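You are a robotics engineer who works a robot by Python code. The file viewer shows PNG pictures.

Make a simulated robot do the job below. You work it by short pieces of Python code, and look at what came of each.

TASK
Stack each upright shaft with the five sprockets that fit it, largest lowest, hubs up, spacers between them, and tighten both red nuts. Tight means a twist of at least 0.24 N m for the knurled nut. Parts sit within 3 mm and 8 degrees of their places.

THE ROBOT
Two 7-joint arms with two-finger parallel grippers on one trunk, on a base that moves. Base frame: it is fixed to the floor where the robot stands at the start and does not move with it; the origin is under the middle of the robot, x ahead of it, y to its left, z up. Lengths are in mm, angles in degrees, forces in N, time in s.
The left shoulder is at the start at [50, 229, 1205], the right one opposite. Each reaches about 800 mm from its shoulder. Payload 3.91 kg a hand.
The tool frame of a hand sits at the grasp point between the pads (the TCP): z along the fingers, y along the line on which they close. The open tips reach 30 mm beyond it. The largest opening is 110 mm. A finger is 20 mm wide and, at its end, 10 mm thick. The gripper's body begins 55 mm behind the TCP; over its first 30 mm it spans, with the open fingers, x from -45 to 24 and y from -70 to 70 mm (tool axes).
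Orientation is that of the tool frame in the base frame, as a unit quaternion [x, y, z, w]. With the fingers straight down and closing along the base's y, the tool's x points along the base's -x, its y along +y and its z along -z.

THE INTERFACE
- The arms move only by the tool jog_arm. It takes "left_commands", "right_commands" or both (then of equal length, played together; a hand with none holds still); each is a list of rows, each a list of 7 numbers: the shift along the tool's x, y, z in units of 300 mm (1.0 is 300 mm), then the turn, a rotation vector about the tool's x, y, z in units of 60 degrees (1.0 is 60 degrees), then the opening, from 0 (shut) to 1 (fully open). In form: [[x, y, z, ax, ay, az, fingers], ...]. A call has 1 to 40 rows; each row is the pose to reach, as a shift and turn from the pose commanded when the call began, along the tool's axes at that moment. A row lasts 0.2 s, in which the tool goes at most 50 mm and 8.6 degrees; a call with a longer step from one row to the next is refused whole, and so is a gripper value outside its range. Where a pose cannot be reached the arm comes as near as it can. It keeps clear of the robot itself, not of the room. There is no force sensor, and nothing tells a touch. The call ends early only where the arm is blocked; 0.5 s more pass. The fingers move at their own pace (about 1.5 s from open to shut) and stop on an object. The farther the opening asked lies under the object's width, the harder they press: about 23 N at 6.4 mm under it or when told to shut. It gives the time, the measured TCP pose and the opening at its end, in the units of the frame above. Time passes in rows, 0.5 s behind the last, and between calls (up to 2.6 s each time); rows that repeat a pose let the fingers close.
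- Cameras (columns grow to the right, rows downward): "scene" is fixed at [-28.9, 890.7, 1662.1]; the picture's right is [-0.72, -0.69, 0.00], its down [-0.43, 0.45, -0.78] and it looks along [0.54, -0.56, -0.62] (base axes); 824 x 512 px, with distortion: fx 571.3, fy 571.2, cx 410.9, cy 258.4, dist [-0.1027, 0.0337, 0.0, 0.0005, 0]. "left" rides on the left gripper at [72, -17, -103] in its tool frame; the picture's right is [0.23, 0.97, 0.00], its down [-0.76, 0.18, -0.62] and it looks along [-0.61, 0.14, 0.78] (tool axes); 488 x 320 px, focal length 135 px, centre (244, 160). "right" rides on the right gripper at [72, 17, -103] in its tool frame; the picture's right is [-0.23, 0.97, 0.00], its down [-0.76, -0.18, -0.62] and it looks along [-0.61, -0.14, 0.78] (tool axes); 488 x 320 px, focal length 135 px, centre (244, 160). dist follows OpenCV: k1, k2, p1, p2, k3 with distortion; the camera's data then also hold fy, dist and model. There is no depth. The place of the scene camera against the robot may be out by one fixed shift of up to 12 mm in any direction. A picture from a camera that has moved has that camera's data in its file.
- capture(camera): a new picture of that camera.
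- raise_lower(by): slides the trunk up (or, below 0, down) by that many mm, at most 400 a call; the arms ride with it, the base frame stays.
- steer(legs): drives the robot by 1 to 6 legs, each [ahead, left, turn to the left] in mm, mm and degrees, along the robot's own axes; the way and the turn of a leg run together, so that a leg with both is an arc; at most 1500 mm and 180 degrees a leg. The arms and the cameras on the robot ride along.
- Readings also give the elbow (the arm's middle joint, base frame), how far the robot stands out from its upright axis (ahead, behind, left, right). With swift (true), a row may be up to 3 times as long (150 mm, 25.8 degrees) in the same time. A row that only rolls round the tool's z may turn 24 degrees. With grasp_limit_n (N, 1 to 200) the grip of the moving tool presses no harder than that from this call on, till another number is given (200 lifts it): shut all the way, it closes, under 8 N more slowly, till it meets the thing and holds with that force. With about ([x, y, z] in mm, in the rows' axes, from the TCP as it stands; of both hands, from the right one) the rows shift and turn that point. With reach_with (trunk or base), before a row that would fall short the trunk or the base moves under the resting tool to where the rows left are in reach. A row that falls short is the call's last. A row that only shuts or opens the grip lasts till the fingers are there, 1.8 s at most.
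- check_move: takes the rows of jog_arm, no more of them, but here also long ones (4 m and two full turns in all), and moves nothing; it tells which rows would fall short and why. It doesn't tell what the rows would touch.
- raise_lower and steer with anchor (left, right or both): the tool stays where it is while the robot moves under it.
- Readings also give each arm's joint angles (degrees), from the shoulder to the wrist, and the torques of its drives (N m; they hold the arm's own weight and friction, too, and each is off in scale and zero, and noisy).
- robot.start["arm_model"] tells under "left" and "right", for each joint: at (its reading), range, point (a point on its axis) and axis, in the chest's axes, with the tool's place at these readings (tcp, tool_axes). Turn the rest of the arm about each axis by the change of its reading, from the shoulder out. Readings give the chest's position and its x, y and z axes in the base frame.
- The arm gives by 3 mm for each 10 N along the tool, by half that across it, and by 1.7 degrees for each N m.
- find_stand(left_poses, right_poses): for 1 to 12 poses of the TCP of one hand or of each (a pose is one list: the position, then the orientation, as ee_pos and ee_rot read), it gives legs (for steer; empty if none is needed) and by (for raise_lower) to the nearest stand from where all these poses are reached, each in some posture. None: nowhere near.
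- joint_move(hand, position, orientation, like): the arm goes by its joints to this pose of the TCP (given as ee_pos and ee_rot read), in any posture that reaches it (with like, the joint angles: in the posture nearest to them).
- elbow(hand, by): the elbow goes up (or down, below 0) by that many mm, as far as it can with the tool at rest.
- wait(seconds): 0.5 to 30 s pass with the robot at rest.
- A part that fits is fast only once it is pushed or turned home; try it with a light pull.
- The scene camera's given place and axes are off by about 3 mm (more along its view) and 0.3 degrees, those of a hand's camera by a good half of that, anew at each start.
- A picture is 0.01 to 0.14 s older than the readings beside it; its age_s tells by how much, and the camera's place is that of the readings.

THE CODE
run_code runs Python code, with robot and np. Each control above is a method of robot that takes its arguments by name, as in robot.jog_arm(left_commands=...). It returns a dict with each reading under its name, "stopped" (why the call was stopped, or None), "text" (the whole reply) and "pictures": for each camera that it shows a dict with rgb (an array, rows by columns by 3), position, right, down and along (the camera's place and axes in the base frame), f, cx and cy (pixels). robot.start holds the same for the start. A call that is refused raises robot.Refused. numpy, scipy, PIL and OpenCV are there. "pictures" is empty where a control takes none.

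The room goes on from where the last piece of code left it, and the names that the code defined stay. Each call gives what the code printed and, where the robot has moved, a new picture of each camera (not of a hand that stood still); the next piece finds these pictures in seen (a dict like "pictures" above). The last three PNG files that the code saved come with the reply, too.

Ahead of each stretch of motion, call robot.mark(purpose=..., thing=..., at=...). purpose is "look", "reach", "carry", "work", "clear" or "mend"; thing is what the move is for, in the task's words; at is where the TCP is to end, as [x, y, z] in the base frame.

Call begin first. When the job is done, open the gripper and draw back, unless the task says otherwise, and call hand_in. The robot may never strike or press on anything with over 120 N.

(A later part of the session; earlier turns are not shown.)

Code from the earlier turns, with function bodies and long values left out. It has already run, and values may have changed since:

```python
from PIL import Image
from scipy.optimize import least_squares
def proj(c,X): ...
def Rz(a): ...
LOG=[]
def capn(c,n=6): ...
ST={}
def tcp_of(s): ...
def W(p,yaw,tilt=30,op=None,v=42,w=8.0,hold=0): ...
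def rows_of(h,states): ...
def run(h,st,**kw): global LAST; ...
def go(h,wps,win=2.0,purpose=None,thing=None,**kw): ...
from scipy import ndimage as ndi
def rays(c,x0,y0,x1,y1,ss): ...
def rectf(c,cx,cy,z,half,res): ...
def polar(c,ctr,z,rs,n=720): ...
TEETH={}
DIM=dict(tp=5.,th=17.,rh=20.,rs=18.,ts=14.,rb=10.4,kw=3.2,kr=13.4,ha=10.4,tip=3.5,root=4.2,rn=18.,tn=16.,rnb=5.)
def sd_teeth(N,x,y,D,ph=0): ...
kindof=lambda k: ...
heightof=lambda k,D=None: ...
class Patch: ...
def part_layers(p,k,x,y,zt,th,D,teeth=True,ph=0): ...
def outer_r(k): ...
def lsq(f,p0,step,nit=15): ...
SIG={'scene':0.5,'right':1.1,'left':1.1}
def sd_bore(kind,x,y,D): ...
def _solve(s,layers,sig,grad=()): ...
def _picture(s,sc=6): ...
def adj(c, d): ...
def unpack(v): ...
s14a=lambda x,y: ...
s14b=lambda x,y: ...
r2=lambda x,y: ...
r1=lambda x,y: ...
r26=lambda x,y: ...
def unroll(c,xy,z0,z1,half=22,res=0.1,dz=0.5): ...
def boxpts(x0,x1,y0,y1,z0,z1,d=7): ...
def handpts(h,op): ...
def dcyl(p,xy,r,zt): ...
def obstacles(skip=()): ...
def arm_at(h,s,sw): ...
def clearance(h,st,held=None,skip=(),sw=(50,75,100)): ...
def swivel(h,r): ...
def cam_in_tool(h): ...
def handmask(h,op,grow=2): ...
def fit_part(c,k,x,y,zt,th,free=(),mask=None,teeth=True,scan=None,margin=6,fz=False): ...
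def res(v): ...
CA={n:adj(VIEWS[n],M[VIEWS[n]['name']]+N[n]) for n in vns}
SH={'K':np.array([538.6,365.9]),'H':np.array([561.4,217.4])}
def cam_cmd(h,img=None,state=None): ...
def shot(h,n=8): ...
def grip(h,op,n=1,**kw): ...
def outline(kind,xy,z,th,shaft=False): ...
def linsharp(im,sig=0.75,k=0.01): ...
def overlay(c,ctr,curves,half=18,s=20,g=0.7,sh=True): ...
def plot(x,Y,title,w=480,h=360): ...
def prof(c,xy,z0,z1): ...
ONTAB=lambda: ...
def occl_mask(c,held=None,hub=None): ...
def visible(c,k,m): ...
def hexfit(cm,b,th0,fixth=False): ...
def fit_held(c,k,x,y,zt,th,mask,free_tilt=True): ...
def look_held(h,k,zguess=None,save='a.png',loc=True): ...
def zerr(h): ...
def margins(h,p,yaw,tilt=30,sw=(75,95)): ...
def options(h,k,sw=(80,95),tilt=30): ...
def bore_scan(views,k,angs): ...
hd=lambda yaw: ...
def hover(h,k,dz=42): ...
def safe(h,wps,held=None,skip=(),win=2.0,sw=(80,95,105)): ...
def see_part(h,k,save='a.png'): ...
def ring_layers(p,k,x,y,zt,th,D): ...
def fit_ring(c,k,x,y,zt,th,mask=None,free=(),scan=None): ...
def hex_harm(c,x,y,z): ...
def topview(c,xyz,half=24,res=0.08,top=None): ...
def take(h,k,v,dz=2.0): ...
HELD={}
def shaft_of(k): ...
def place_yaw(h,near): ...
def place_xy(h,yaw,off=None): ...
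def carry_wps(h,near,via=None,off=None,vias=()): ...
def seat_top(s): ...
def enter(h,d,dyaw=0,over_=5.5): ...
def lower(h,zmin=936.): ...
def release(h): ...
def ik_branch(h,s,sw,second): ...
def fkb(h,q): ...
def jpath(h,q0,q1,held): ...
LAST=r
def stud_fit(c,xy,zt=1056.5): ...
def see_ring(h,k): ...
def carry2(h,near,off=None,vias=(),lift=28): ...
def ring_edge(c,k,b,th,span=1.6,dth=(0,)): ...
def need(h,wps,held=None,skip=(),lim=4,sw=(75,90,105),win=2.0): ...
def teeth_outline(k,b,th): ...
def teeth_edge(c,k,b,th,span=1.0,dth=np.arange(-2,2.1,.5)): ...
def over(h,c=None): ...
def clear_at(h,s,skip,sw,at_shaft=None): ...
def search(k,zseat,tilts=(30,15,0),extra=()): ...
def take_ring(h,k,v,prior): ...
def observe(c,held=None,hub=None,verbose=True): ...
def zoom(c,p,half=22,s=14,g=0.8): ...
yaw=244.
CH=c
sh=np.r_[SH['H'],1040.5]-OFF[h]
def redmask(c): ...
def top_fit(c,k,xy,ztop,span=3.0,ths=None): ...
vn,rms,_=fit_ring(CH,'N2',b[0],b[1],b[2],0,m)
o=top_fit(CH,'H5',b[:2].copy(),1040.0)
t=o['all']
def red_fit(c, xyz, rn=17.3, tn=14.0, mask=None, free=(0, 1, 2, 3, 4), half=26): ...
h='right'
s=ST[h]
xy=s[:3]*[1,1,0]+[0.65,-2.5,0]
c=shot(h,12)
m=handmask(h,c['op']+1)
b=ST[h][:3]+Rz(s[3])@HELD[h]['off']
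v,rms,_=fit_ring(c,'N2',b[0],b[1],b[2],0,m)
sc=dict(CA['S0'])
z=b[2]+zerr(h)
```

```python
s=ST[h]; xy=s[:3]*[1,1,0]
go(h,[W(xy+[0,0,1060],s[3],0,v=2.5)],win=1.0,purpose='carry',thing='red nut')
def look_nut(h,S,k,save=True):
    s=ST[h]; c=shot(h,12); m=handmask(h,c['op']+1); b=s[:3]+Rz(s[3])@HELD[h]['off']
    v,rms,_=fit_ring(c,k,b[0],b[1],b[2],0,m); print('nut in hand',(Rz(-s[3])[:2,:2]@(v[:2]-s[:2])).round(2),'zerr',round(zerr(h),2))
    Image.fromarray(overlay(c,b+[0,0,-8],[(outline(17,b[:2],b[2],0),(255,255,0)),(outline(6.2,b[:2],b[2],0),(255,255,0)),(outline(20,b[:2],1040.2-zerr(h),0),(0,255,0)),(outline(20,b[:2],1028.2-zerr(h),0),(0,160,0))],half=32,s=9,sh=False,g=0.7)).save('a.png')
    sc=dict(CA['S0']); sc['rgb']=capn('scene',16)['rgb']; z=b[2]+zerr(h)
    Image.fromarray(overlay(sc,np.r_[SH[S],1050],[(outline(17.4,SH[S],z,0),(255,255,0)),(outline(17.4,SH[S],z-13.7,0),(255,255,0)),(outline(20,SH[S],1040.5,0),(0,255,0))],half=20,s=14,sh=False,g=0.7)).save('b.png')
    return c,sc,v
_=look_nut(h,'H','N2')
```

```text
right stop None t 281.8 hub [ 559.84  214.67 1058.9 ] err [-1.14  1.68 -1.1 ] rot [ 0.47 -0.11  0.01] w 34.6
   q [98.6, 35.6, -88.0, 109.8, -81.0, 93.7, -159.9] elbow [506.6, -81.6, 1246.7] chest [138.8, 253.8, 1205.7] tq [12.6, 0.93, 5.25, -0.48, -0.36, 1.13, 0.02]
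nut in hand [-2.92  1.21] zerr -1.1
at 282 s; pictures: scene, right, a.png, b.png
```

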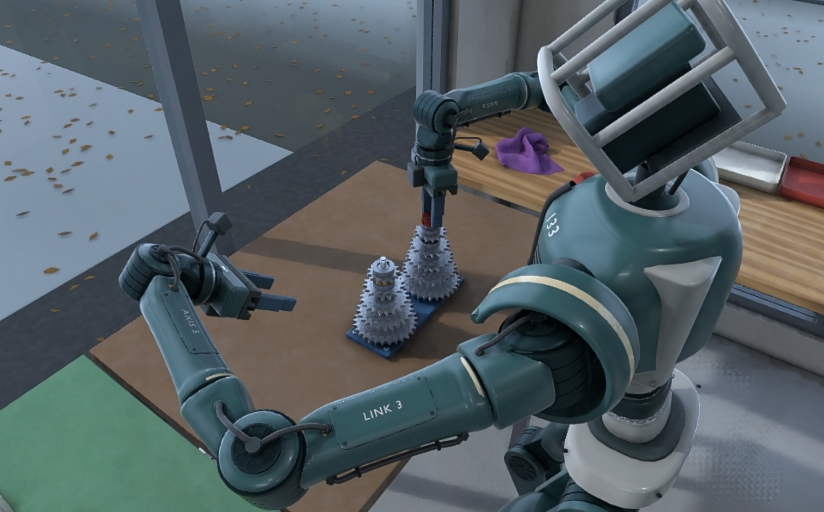

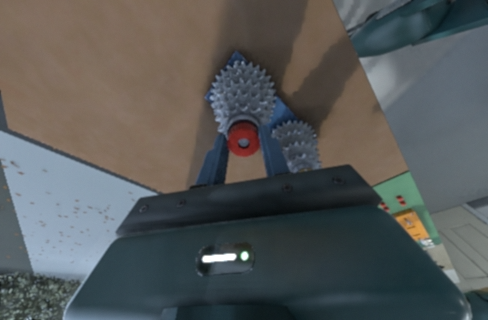

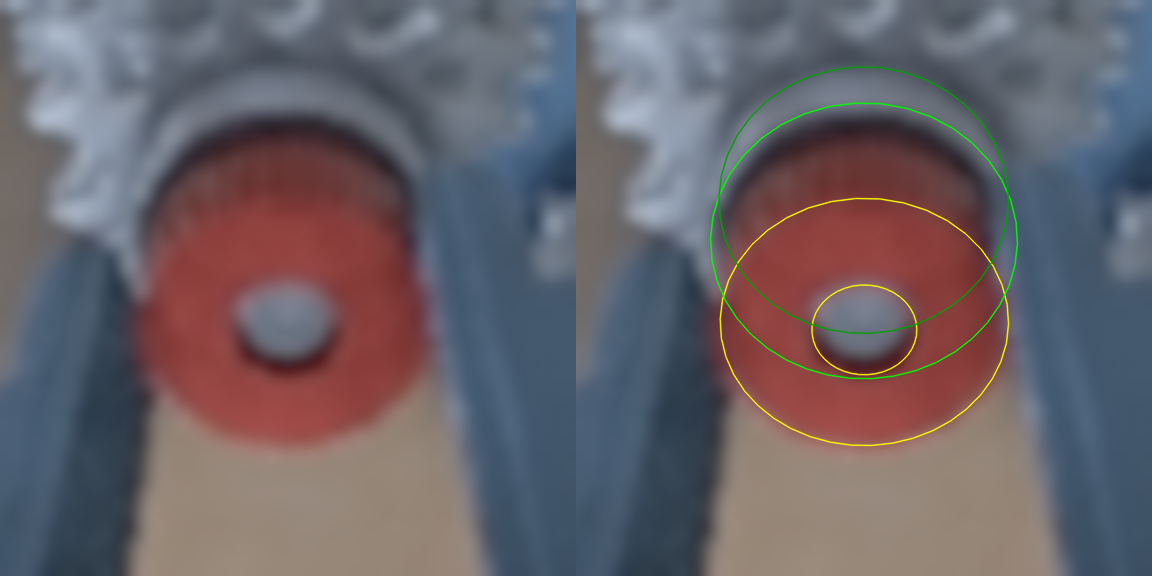

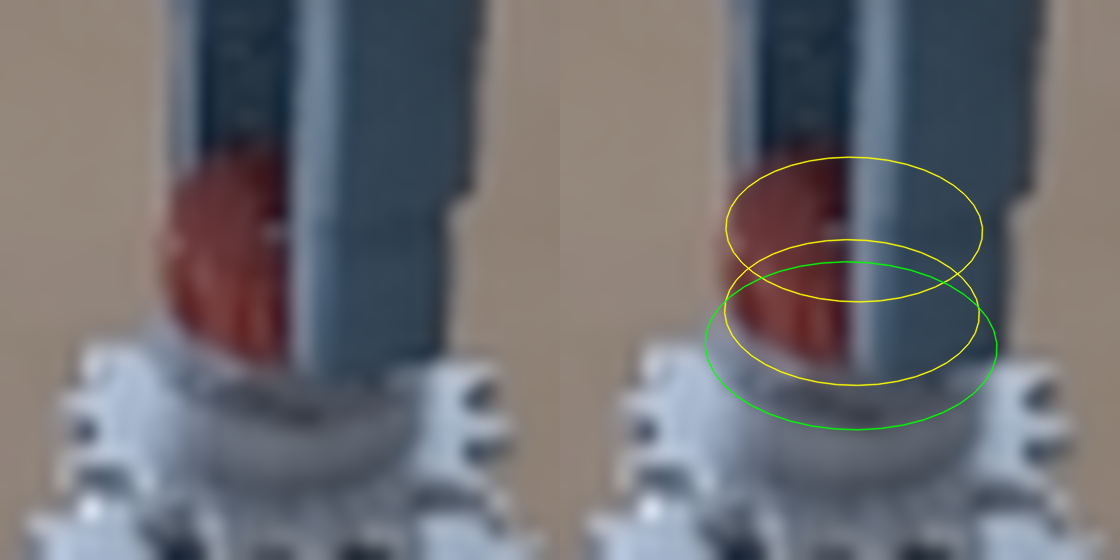

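```python
import cv2
sc0=_[1]
def hand_shift(a,b_,p,half=(26,22)):
    uv=proj(a,p)[0].astype(int); sl=(slice(uv[1]-half[0],uv[1]+half[0]),slice(uv[0]-half[1],uv[0]+half[1]))
    A=np.log(a['rgb'].astype(float).mean(2)+8); B=np.log(b_['rgb'].astype(float).mean(2)+8); ys,xs=np.mgrid[sl]; t=A[sl]; w=ndi.binary_dilation(a['rgb'][sl][...,2]>a['rgb'][sl][...,0]*1.1,iterations=1)
    def f(d): r=ndi.map_coordinates(B,[ys+d[1],xs+d[0]],order=3)-t-d[2]; return r[w]
    best=min((least_squares(f,[0,y0,0],loss='soft_l1',f_scale=0.05) for y0 in (-2,0,2)),key=lambda o:o.cost)
    k=(proj(a,p+np.array([0,0,-1.]))[0]-proj(a,p)[0])[1]; return best.x[0]/0.55,-best.x[1]/k
s=ST[h]; xy=s[:3]*[1,1,0]
go(h,[W(xy+[0,0,1056],s[3],0,v=2)],win=1.0,purpose='carry',thing='red nut')
_=look_nut(h,'H','N2')
print('hand moved (side, z)',hand_shift(sc0,_[1],np.r_[SH['H'],1150]))
```

```text
right stop None t 282.6 hub [ 559.88  214.7  1058.9 ] err [-1.14  1.68  2.9 ] rot [ 0.53 -0.21  0.01] w 34.8
   q [98.5, 35.5, -88.0, 109.7, -81.1, 93.6, -160.0] elbow [506.6, -81.6, 1246.7] chest [138.3, 253.4, 1205.9] tq [8.71, 0.43, 3.0, 0.16, -0.35, 0.56, 0.05]
nut in hand [-2.83  1.24] zerr 2.9
hand moved (side, z) (np.float64(-0.019771181940967865), np.float64(-0.8629072434813518))
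at 283 s; pictures: scene, a.png, b.png
```

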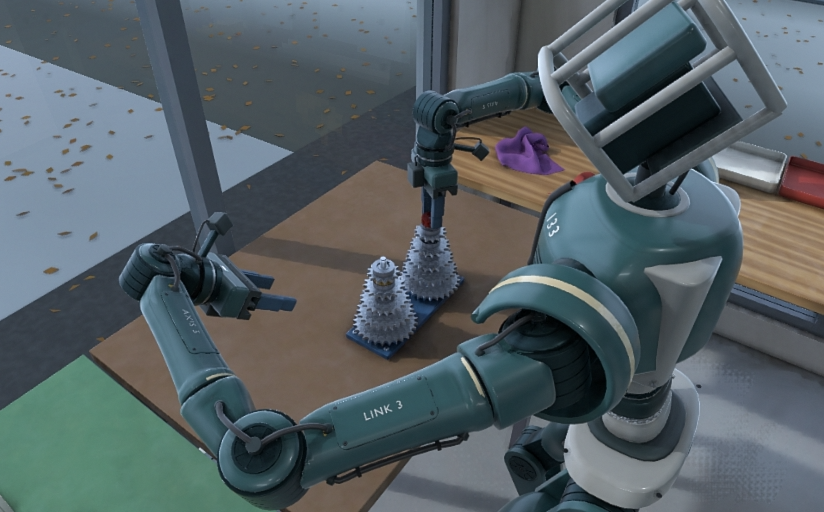

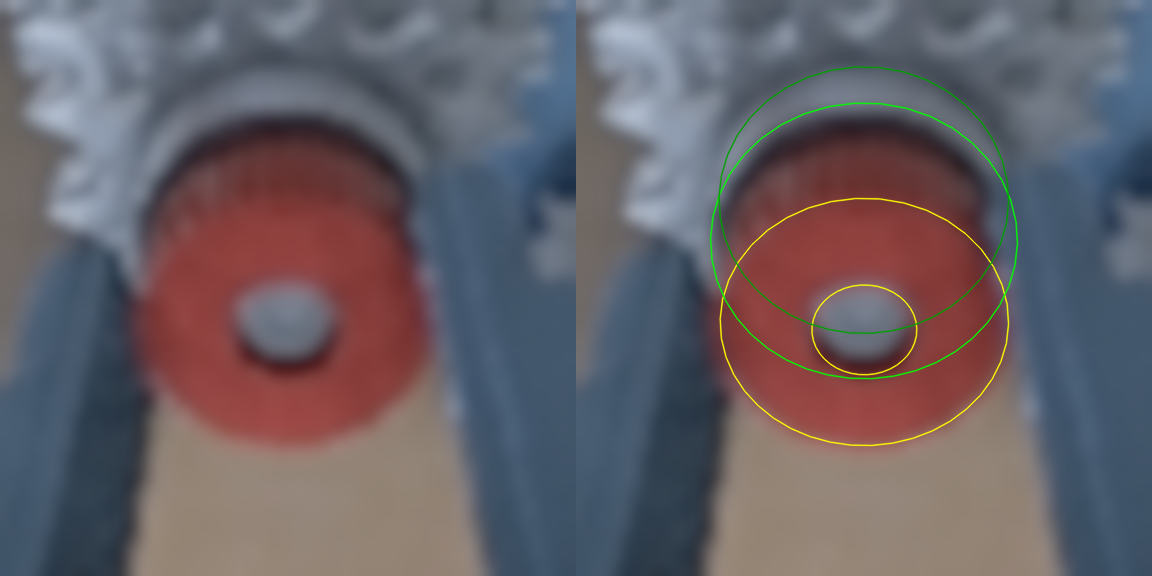

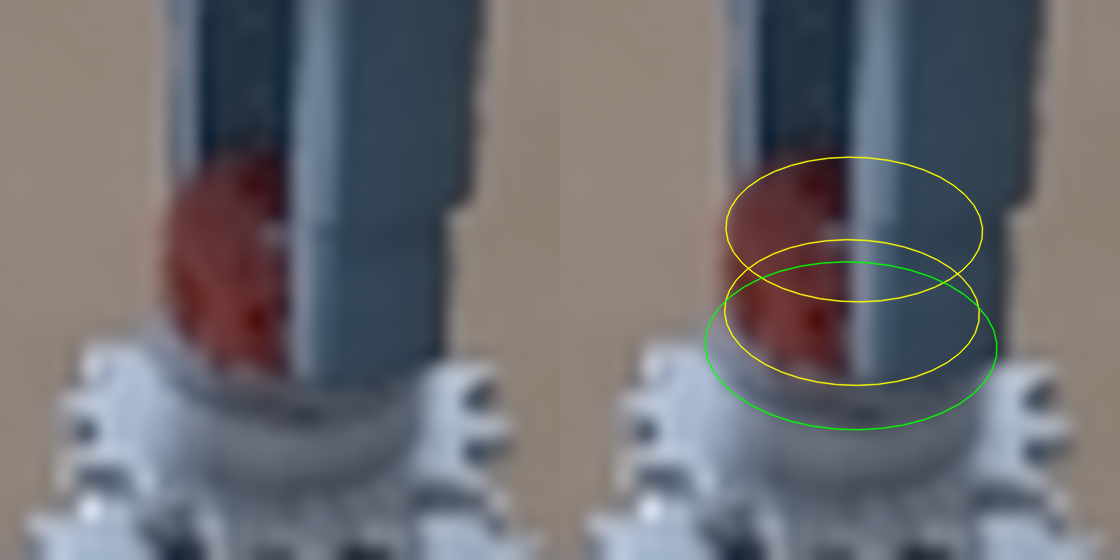

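```python
def stroke_states(h,C,ecc,yaw1,z1,step,op=None,ease=2):
    s=ST[h]; D=yaw1-s[3]; n=int(np.ceil(abs(D)/step))+ease
    w=np.ones(n)
    for i in range(ease): w[i]=w[-1-i]=(i+1)/(ease+1)
    t=np.cumsum(w)/w.sum(); e0=s[:2]-(C-Rz(s[3])[:2,:2]@ecc)
    return np.array([np.r_[C-Rz(s[3]+D*a)[:2,:2]@ecc+e0*(1-a),s[2]+(z1-s[2])*a,s[3]+D*a,0,s[5] if op is None else op] for a in t])
h='right'; s=ST[h]; ECC=np.array([-2.5,0.]); CC=s[:2]+Rz(s[3])[:2,:2]@ECC; print(CC)
scA=_[1]; cA=_[0]
st=stroke_states(h,CC,ECC,-76,1055.3,16)
print(len(st),robot.check_move(right_commands=rows_of(h,st))['text'])
robot.mark(purpose='work',thing='red nut',at=[float(x) for x in tcp_of(st[-1])[0].round(1)])
try:
    run(h,st)
except robot.Refused as e:
    print('refused',e)
```

```text
[562.04 215.07]
22 every row is in reach
right stop None t 287.4 hub [ 562.39  214.58 1056.4 ] err [-0.34  1.96  1.1 ] rot [-0.05 -0.25  0.22] w 34.8
   q [117.4, 32.6, -110.8, 109.4, -70.0, 77.9, 155.7] elbow [494.5, -75.8, 1320.1] chest [138.4, 253.5, 1206.1] tq [10.98, -0.05, 3.56, -1.08, -0.2, 0.68, 0.06]
at 287 s; pictures: scene, right
```

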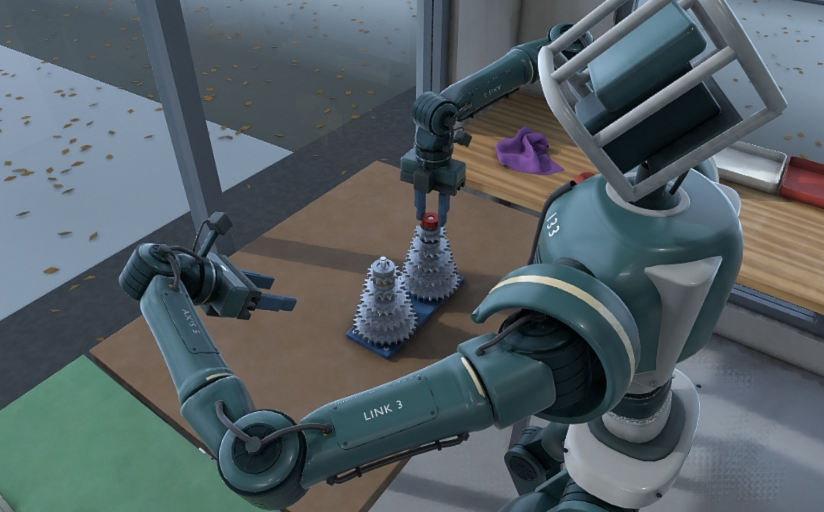

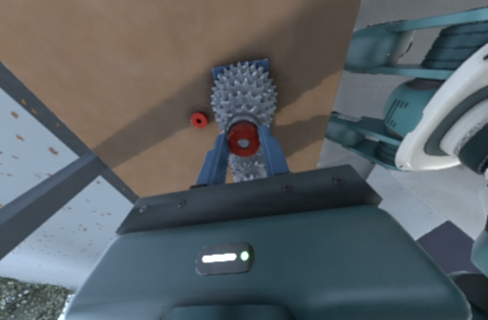

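```python
_=look_nut(h,'H','N2'); scB=_[1]; cB=_[0]
print(LAST['text'][:1500])
```

```text
nut in hand [-0.91  0.99] zerr 1.1
clock: 287.4
left_ee_pos: [572.7, 576.5, 1096.8]
left_ee_rot: [-0.609, 0.662, -0.295, -0.322]
left_gripper_width: 56.1
left_joint angles: [72.5, 55.6, -61.6, 79.2, -50.9, 92.8, -77.4]
left_joint torques: [12.18, 2.14, 6.19, 1.28, 0.65, -0.19, -0.01]
left_elbow: [291.8, 758.6, 1155.8]
right_ee_pos: [562.3, 214.6, 1077.4]
right_ee_rot: [0.789, -0.614, 0.002, -0.001]
right_gripper_width: 34.8
right_joint angles: [117.4, 32.6, -110.8, 109.4, -70.0, 77.9, 155.7]
right_joint torques: [10.98, -0.05, 3.56, -1.08, -0.2, 0.68, 0.06]
right_elbow: [494.5, -75.8, 1320.1]
right joints allow a turn about the tool's z of: [30.0, -330.0]
trunk travel left (down, up): [-425.0, 78.0]
robot x, y, heading: [135.8, 252.9, 9.4]
stands out: [567.0, 295.0, 542.0, 446.0]
chest position: [138.4, 253.5, 1206.1]
chest axes: [[0.9865, 0.164, 0.0004], [-0.164, 0.9865, -0.0005], [-0.0005, 0.0004, 1.0]]
at 287 s; pictures: a.png, b.png
```

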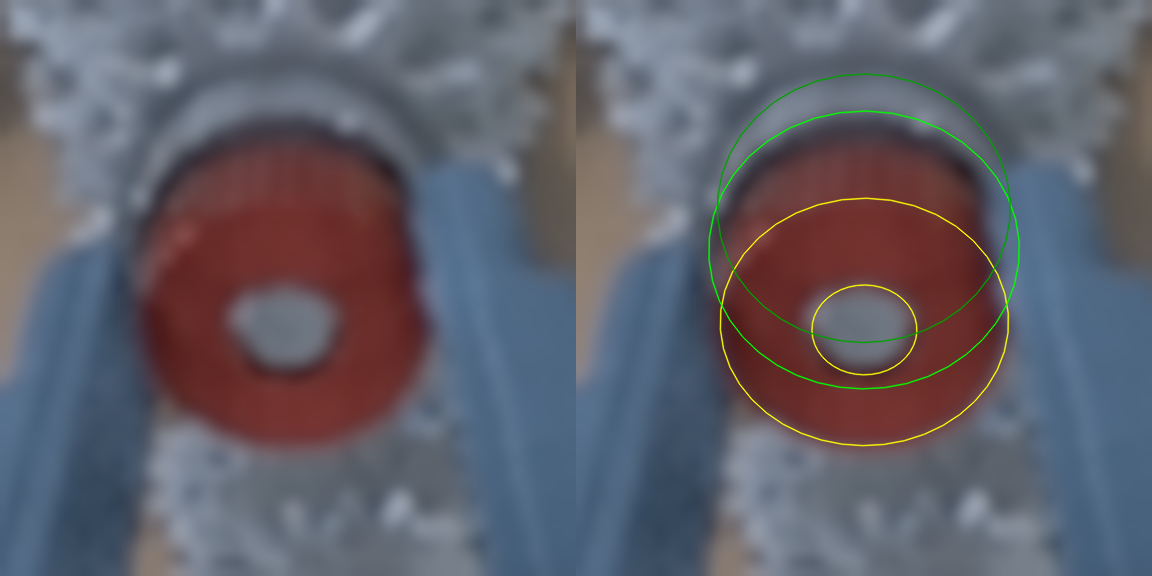

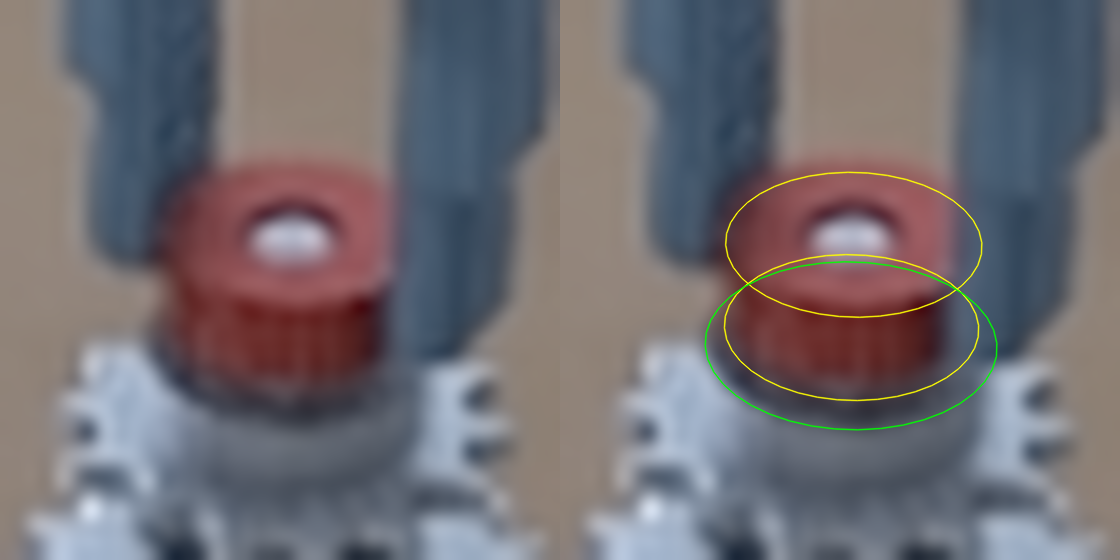

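```python
def nut_z(S,sc=None,save='b.png'):
    if sc is None: sc=dict(CA['S0']); sc['rgb']=capn('scene',16)['rgb']
    # height of the nut from the bore's and top's place in the scene picture
    im=sc['rgb'].astype(float); red=(im[...,0]-im[...,2])/(im.mean(2)+10); lum=np.log(im.mean(2)+5)
    zs=np.arange(1050,1064,.1); a=np.linspace(0,2*np.pi,120,endpoint=False); u=np.c_[np.cos(a),np.sin(a)]; d=sc['position'][:2]-SH[S]; d/=np.linalg.norm(d)
    def samp(g,P,z): uv=proj(sc,np.c_[P,np.full(len(P),z)])-0.5; return ndi.map_coordinates(g,[uv[:,1],uv[:,0]],order=3)
    far=u[u@d<-0.9]; near=u[u@d>0.85]
    f=[np.mean(samp(red,SH[S]+far*16,z)-samp(red,SH[S]+far*19,z)) for z in zs]; n=[np.mean(samp(lum,SH[S]+near*16,z)-samp(lum,SH[S]+near*19,z)) for z in zs]
    zf,zn=zs[np.argmax(f)],zs[np.argmax(n)]; z=(zf+zn)/2
    Image.fromarray(overlay(sc,np.r_[SH[S],1050],[(outline(17.4,SH[S],z,0),(255,255,0)),(outline(17.4,SH[S],z-13.7,0),(255,255,0)),(outline(20,SH[S],1040.5,0),(0,255,0))],half=20,s=14,sh=False,g=0.7)).save(save)
    print('nut top by far edge',round(zf,1),'near edge',round(zn,1)); return z
zN=nut_z('H',scB)
def rewind(h,C,yaw1,z1,op=48):
    s=ST[h].copy(); s[5]=op; st=np.vstack([s,stroke_states(h,C,np.zeros(2),yaw1,z1,22,op=op,ease=1)])
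    robot.mark(purpose='reach',thing='red nut',at=[float(x) for x in tcp_of(st[-1])[0].round(1)]); return run(h,st)
rewind(h,CC,244,1058.)
c=shot(h,12); m=handmask(h,c['op']); v,rms,_=fit_ring(c,'N2',CC[0],CC[1],zN-0.3,0,m); print('nut rel',(Rz(-244)[:2,:2]@(v[:2]-ST[h][:2])).round(2),v)
Image.fromarray(overlay(c,np.r_[v[:2],zN-8],[(outline(17,v[:2],v[3],0),(255,255,0)),(outline(6.2,v[:2],v[3],0),(255,255,0))],half=32,s=9,sh=False,g=0.7)).save('a.png')
```

```text
nut top by far edge 1058.8 near edge 1059.2
right stop None t 291.5 hub [ 562.47  214.99 1056.1 ] err [ 0.36  0.03 -1.9 ] rot [-0.29 -0.18  0.27] w 48.8
   q [98.4, 35.0, -88.7, 109.3, -81.6, 93.6, -160.2] elbow [513.7, -78.9, 1246.7] chest [139.7, 253.5, 1207.3] tq [12.66, 0.05, 6.32, -0.16, 0.13, 0.11, 0.05]
nut rel [-2.09 -0.36] [ 562.63  217.11   -0.01 1058.7 ]
at 291 s; pictures: scene, right, b.png, a.png
```

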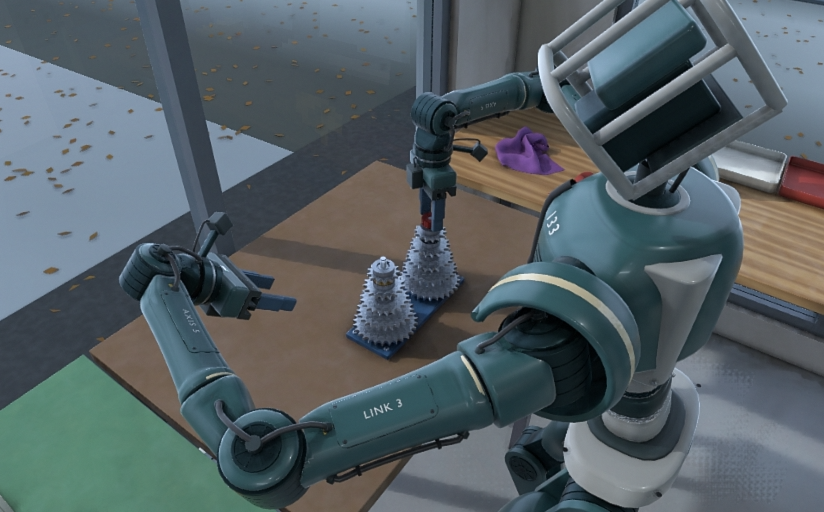

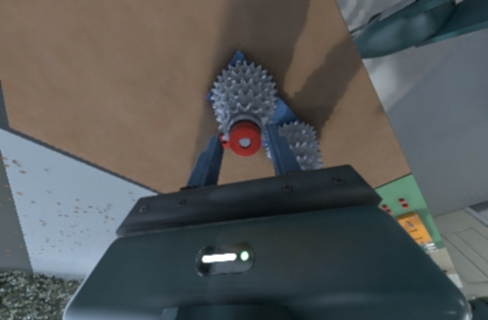

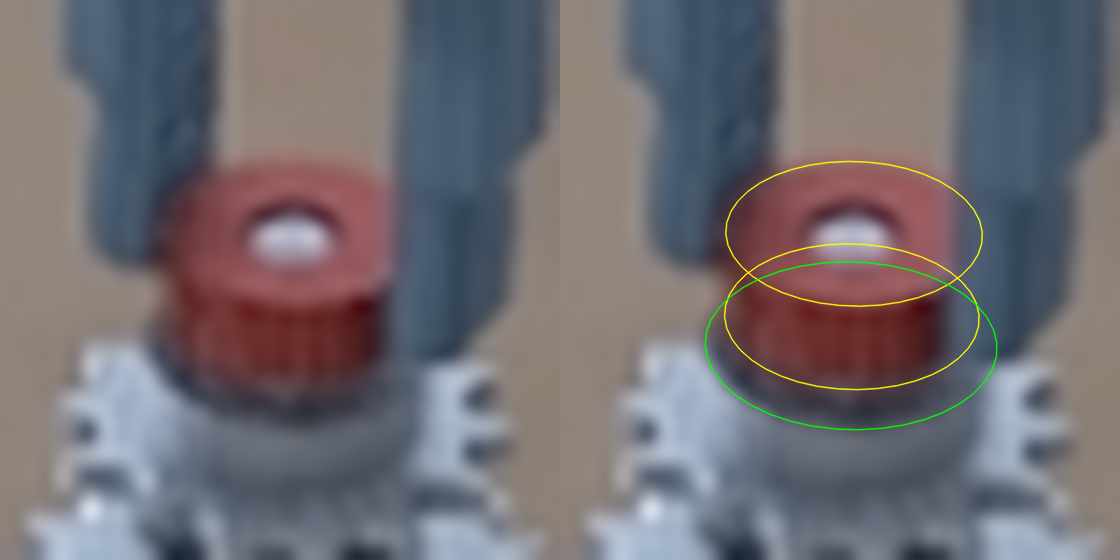

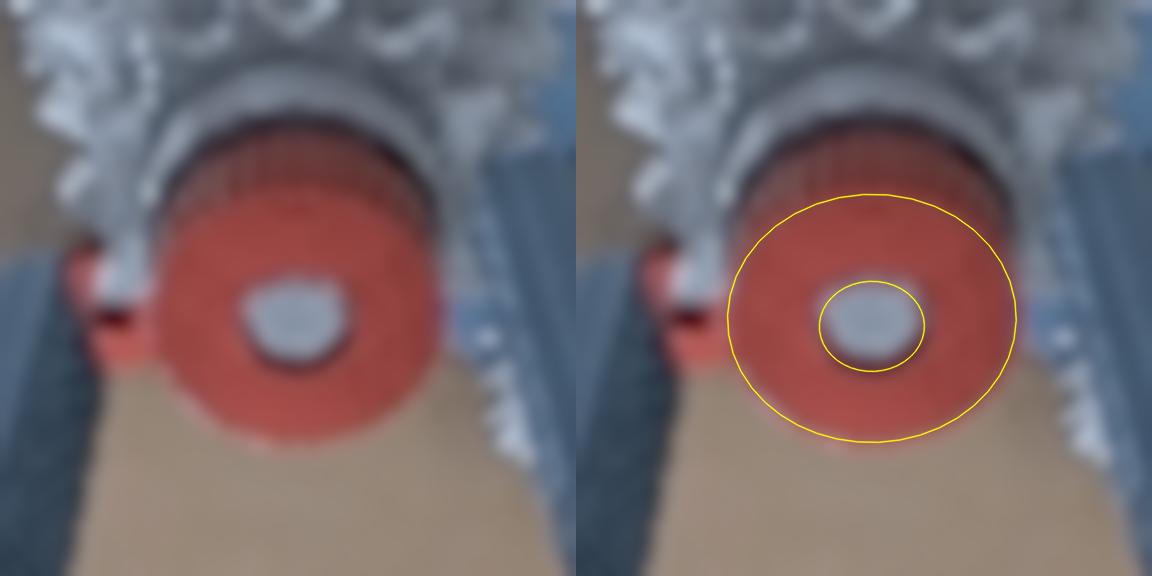

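```python
def turn(h,C,ecc,yaw1,z1,step=20,close=True,op=24):
    s=ST[h].copy(); s[5]=op; st=stroke_states(h,C,np.array(ecc,float),yaw1,z1,step,op=op,ease=2)
    if close: st=np.vstack([s,st])
    robot.mark(purpose='work',thing='red nut',at=[float(x) for x in tcp_of(st[-1])[0].round(1)]); return run(h,st)
CC=CC+[-0.2,1.1]
turn(h,CC,(-1.0,0),-84,1056.4)
zN=nut_z('H')
```

```text
right stop None t 296.3 hub [ 561.49  215.37 1056.4 ] err [-0.54  0.22  0.  ] rot [-0.07 -0.25 -0.09] w 34.1
   q [118.2, 31.9, -112.0, 109.4, -69.4, 77.0, 164.1] elbow [490.6, -72.1, 1327.5] chest [139.5, 253.1, 1206.3] tq [11.55, -1.97, 5.55, -0.14, 0.57, -0.38, 0.06]
nut top by far edge 1057.3 near edge 1057.9
at 296 s; pictures: scene, right, b.png
```

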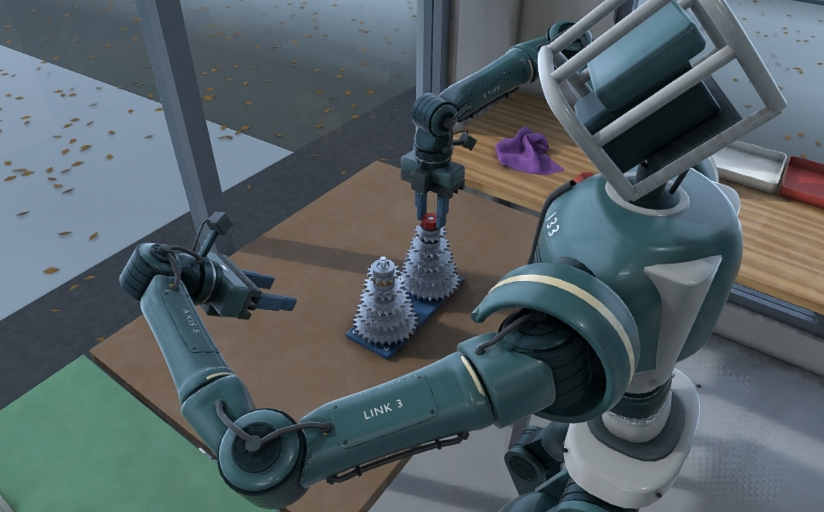

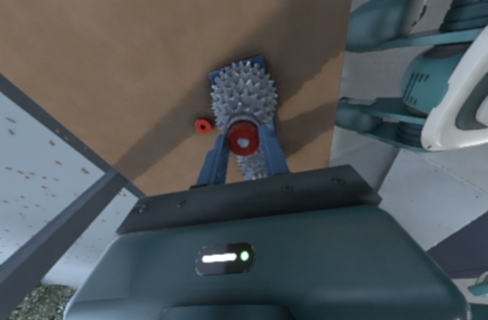

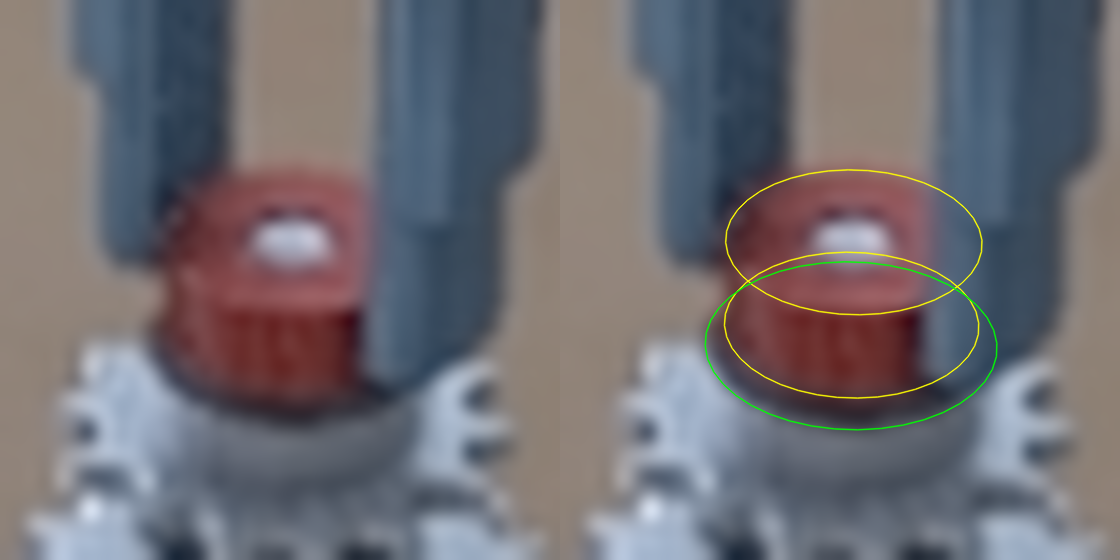

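```python
rewind(h,CC+[0,0.3],248,1056.8)
c=shot(h,8); m=handmask(h,c['op']); v,rms,_=fit_ring(c,'N2',CC[0],CC[1],zN-0.3,0,m); print('nut rel',(Rz(-248)[:2,:2]@(v[:2]-ST[h][:2])).round(2),v)
turn(h,CC+[0,0.3],(-0.5,0),-84,1055.3)
zN=nut_z('H')
```

```text
right stop None t 300.5 hub [ 561.05  215.97 1057.  ] err [-0.74 -0.57  0.2 ] rot [0.19 0.13 0.24] w 48.5
   q [98.2, 34.9, -88.2, 109.2, -81.3, 93.7, -164.1] elbow [512.5, -81.8, 1244.0] chest [139.3, 253.4, 1205.8] tq [12.03, -0.9, 5.85, -0.14, -0.01, 0.03, 0.05]
nut rel [0.34 1.22] [ 562.84  215.7     0.   1057.3 ]
right stop None t 305.4 hub [ 561.49  215.37 1055.  ] err [-0.49 -0.57 -0.3 ] rot [-0.07 -0.25 -0.32] w 34.4
   q [118.1, 31.9, -111.8, 109.5, -69.5, 77.0, 164.5] elbow [488.7, -70.9, 1325.4] chest [140.4, 253.1, 1204.0] tq [12.6, -0.99, 5.45, -0.74, 0.46, 0.47, 0.07]
nut top by far edge 1056.0 near edge 1056.1
at 305 s; pictures: scene, b.png
```

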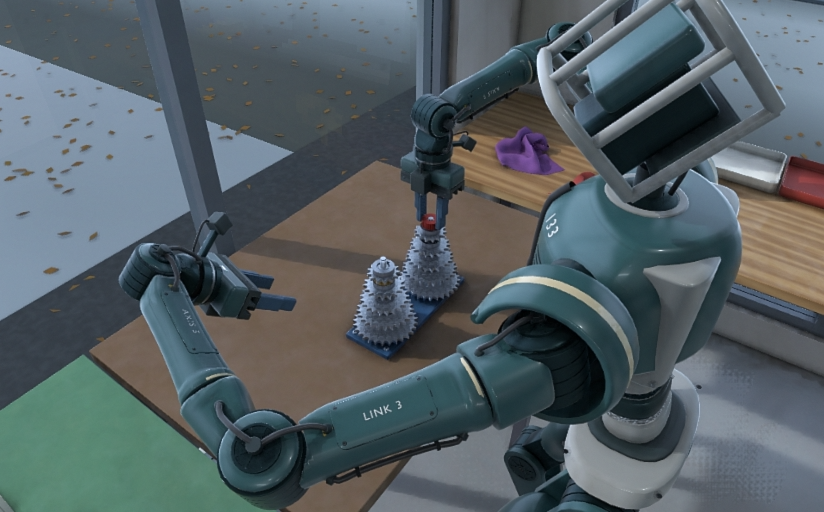

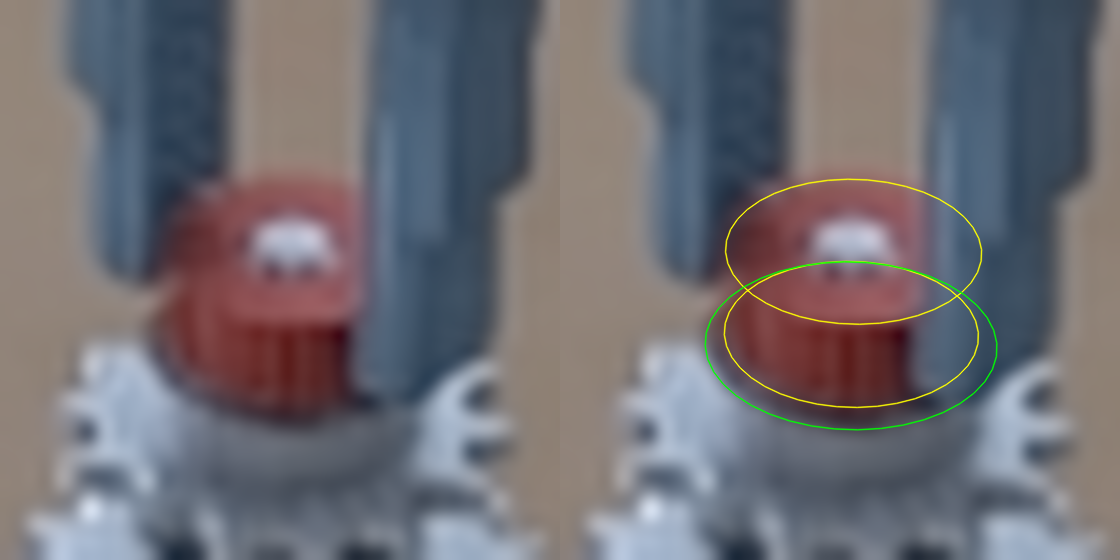

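```python
CC=CC+[0.1,0.1]
rewind(h,CC,248,1055.4)
turn(h,CC,(0,0),60,1054.5)
tq=lambda:LAST['right_joint torques'][6]
if tq()<0.2:
    turn(h,CC,(0,0),-12,1054.2,step=14,close=False)
if tq()<0.2:
    turn(h,CC,(0,0),-84,1053.9,step=14,close=False)
zN=nut_z('H')
```

```text
right stop None t 309.6 hub [ 561.08  217.13 1054.4 ] err [-0.84  0.83 -1.  ] rot [ 0.1   0.06 -0.02] w 48.3
   q [98.7, 34.7, -88.9, 109.2, -81.1, 93.3, -163.8] elbow [512.2, -78.4, 1244.3] chest [139.9, 252.8, 1203.7] tq [11.73, -0.04, 6.14, 0.13, -0.05, 0.17, 0.0]
right stop None t 312.8 hub [ 561.4  217.  1052.6] err [-0.54  0.73 -1.9 ] rot [ 0.    0.   -0.25] w 34.9
   q [107.2, 34.3, -99.2, 109.3, -76.4, 86.1, 23.1] elbow [503.7, -77.9, 1280.2] chest [140.0, 252.9, 1204.4] tq [12.59, -1.08, 5.86, -0.69, 0.01, -0.01, 0.06]
right stop None t 314.8 hub [ 561.36  217.3  1052.3 ] err [-0.54  1.03 -1.9 ] rot [ 0.01  0.11 -0.29] w 34.9
   q [111.5, 33.3, -104.4, 109.1, -73.7, 82.4, 94.1] elbow [500.9, -75.5, 1298.7] chest [138.5, 253.9, 1204.1] tq [13.1, -0.33, 7.03, -1.67, -0.36, -0.45, -0.03]
right stop None t 317.3 hub [ 561.07  217.33 1052.2 ] err [-0.84  1.03 -1.7 ] rot [0.08 0.09 0.  ] w 34.9
   q [117.7, 31.8, -111.8, 109.2, -69.4, 76.9, 163.8] elbow [490.5, -69.9, 1324.0] chest [138.8, 254.3, 1203.6] tq [14.22, 0.12, 7.04, -1.61, -0.04, 0.18, 0.01]
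nut top by far edge 1054.8 near edge 1054.1
at 317 s; pictures: scene, b.png
```

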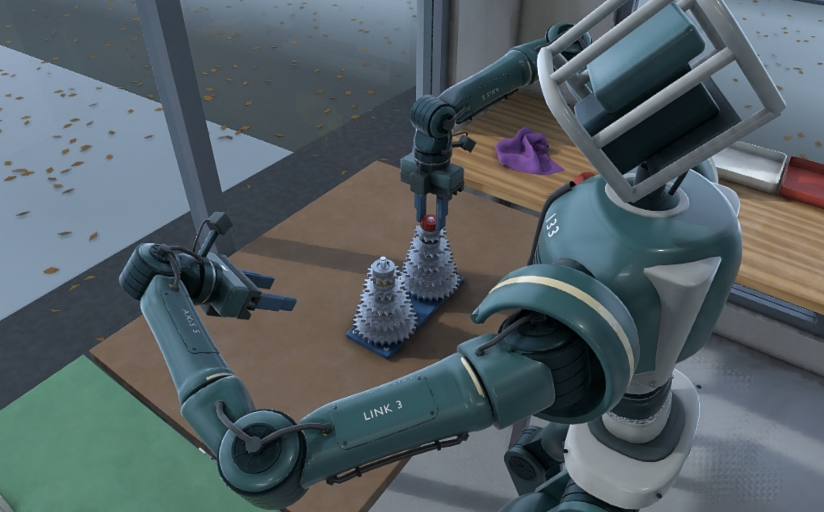

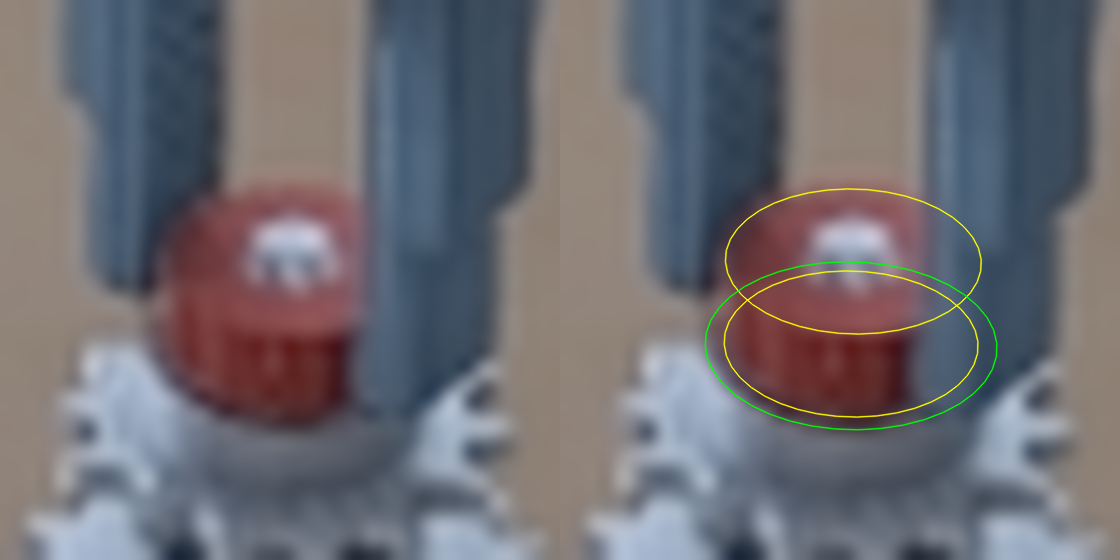

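```python
rewind(h,CC,248,1055.2)
y=248; z=1055.2; first=True
while y>-60:
    y-=60; z-=0.25
    turn(h,CC,(0,0),y,z,step=14,close=first); first=False
    if tq()>0.2: break
zN=nut_z('H')
```

```text
right stop None t 322.3 hub [ 561.53  217.02 1055.6 ] err [-0.44  0.73  0.4 ] rot [ 0.06 -0.09 -0.17] w 47.7
   q [97.8, 34.8, -88.3, 109.4, -81.9, 93.6, -163.5] elbow [511.5, -80.2, 1246.0] chest [139.3, 252.6, 1207.4] tq [11.77, -0.56, 5.78, -0.07, -0.03, 0.04, -0.01]
right stop None t 324.7 hub [ 562.    216.76 1055.2 ] err [0.06 0.53 0.25] rot [-0.11 -0.01 -0.09] w 34.4
   q [100.8, 34.7, -91.1, 109.2, -80.0, 91.9, -103.9] elbow [510.4, -78.2, 1251.4] chest [139.4, 254.1, 1202.4] tq [12.47, -1.15, 5.89, -0.13, 0.12, 0.04, 0.06]
right stop None t 326.4 hub [ 561.02  217.74 1055.  ] err [-0.94  1.53  0.3 ] rot [-0.15 -0.05  0.05] w 34.5
   q [102.8, 34.5, -94.0, 109.3, -79.1, 89.8, -44.3] elbow [509.5, -78.7, 1265.5] chest [137.1, 253.4, 1206.0] tq [12.6, -0.94, 5.9, -0.37, 0.09, 0.01, 0.17]
right stop None t 328.1 hub [ 561.29  216.64 1053.6 ] err [-0.64  0.43 -0.85] rot [-0.16  0.03  0.24] w 34.5
   q [107.2, 34.3, -98.7, 109.2, -76.3, 86.6, 14.6] elbow [504.3, -78.2, 1279.5] chest [139.9, 252.8, 1202.8] tq [11.52, -1.1, 5.64, -0.77, 0.18, 0.05, 0.2]
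right stop None t 329.9 hub [ 560.76  216.91 1053.7 ] err [-1.14  0.73 -0.5 ] rot [-0.24  0.1   0.26] w 35.0
   q [110.4, 33.7, -102.8, 109.3, -74.4, 83.7, 74.0] elbow [504.0, -77.4, 1293.9] chest [139.8, 253.0, 1204.7] tq [12.37, -0.69, 5.61, -0.91, 0.18, -0.09, 0.29]
nut top by far edge 1055.5 near edge 1053.8
at 330 s; pictures: scene, right, b.png
```

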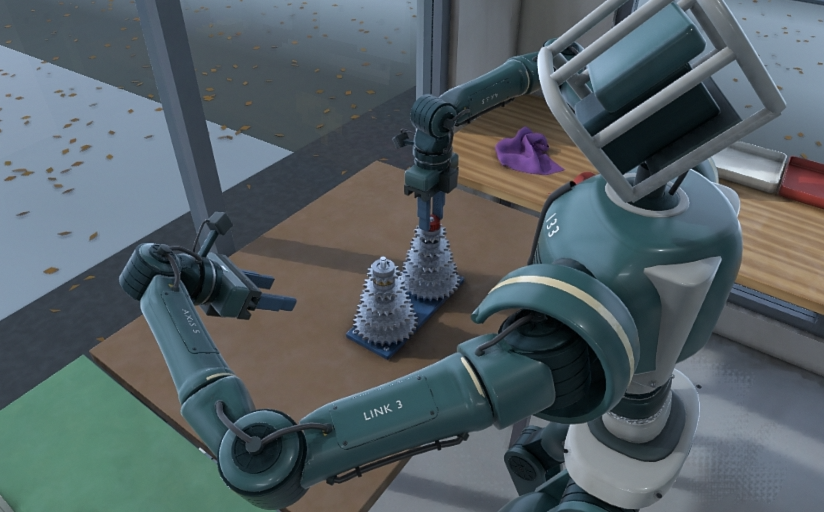

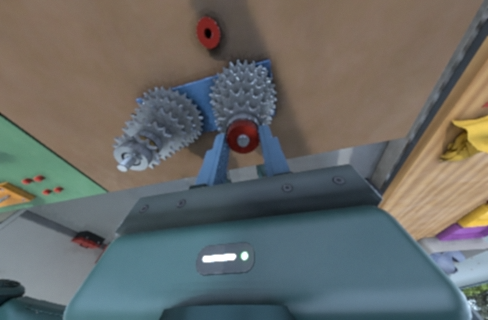

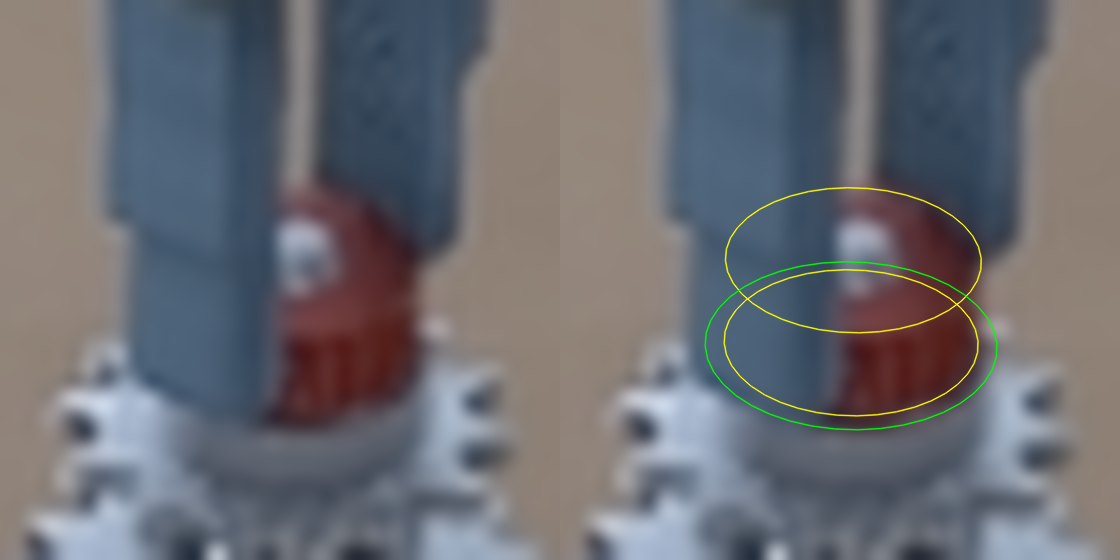

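```python
def tqs(n=20,h='right'):
    T=np.array([robot.capture(camera=h)[h+'_joint torques'] for i in range(n)]); return T
T=tqs(); print(T[:,6], T.mean(0).round(3), T.std(0).round(3))
free=[(r['right_joint torques'][6]) for hh,s,r in LOG[:-4] if 'right_joint torques' in r]; print(np.mean(free),np.std(free),len(free))
c1=shot(h,16); sc1=dict(CA['S0']); sc1['rgb']=capn('scene',16)['rgb']
Image.fromarray(zoom(c1,np.r_[ST[h][:2],1048],24,20,0.7)).save('a.png')
```

```text
Traceback (most recent call last):
  File "code136", line 4, in <module>
    T=tqs(); print(T[:,6], T.mean(0).round(3), T.std(0).round(3))
  File "code136", line 3, in tqs
    T=np.array([robot.capture(camera=h)[h+'_joint torques'] for i in range(n)]); return T
                ~~~~~~~~~~~~~~~~~~~~~~~^^^^^^^^^^^^^^^^^^^^
KeyError: 'right_joint torques'
at 330 s; pictures: none, as the robot has not moved
```

```python
r=robot.capture(camera='right'); print([k for k in r])
r=robot.check_move(right_commands=[[0,0,0,0,0,0,24/110]]); print([k for k in r], r['text'])
free=[(r['right_joint torques'][6]) for hh,s,r in LOG[:-4] if 'right_joint torques' in r]; print(np.mean(free),np.std(free),len(free))
c1=shot(h,16); sc1=dict(CA['S0']); sc1['rgb']=capn('scene',16)['rgb']
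Image.fromarray(zoom(c1,np.r_[ST[h][:2],1048],24,20,0.7)).save('a.png')
```

```text
['stopped', 'text', 'taken', 'pictures']
['stopped', 'text', 'every row is in reach', 'pictures'] every row is in reach
0.004213836477987421 0.031848375999961064 159
at 330 s; pictures: scene, a.png
```

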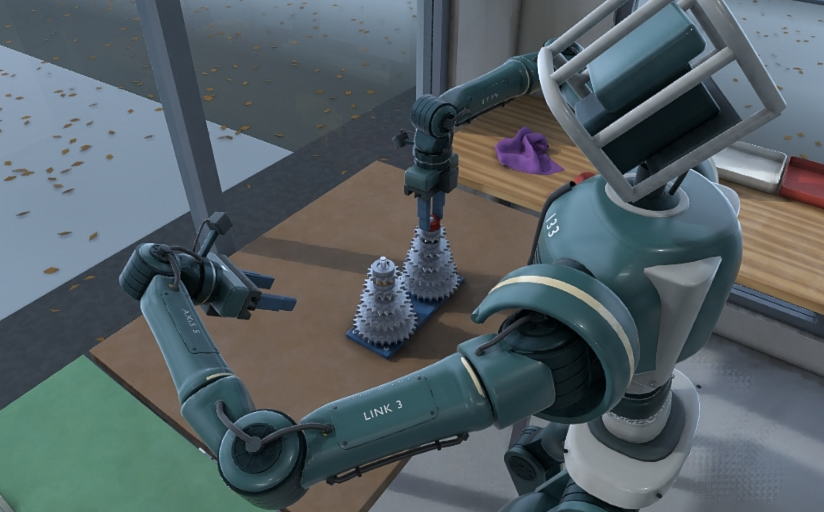

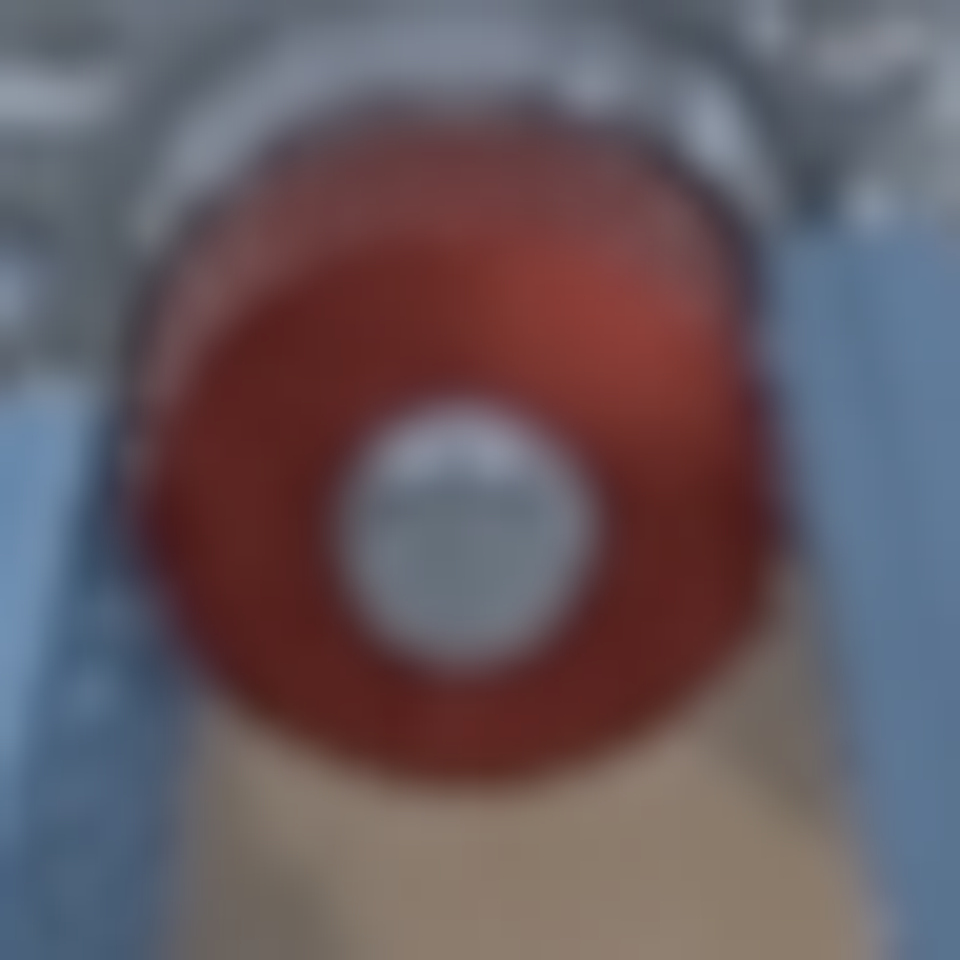

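```python
turn(h,CC,(0,0),-38,1054.1,step=12,close=False)
if tq()<0.45: turn(h,CC,(0,0),-84,1054.0,step=12,close=False)
zN=nut_z('H')
c2=shot(h,16); Image.fromarray(zoom(c2,np.r_[ST[h][:2],1048],24,20,0.7)).save('a.png')
```

```text
right stop None t 331.4 hub [ 562.07  217.55 1055.1 ] err [0.16 1.23 1.  ] rot [0.15 0.07 0.19] w 35.0
   q [113.6, 33.0, -106.7, 109.3, -72.3, 80.6, 119.2] elbow [496.0, -75.4, 1306.2] chest [139.5, 253.3, 1205.0] tq [12.33, -1.11, 5.37, -1.07, 0.09, 0.03, 0.27]
right stop None t 333.0 hub [ 562.33  217.73 1054.9 ] err [0.36 1.43 0.9 ] rot [ 0.09 -0.08  0.49] w 35.0
   q [116.4, 32.2, -110.1, 109.3, -70.6, 78.1, 164.0] elbow [493.6, -68.9, 1319.8] chest [139.4, 253.4, 1205.0] tq [12.23, -1.08, 5.21, -1.14, 0.09, 0.08, 0.3]
nut top by far edge 1054.2 near edge 1053.8
at 333 s; pictures: scene, right, b.png, a.png
```

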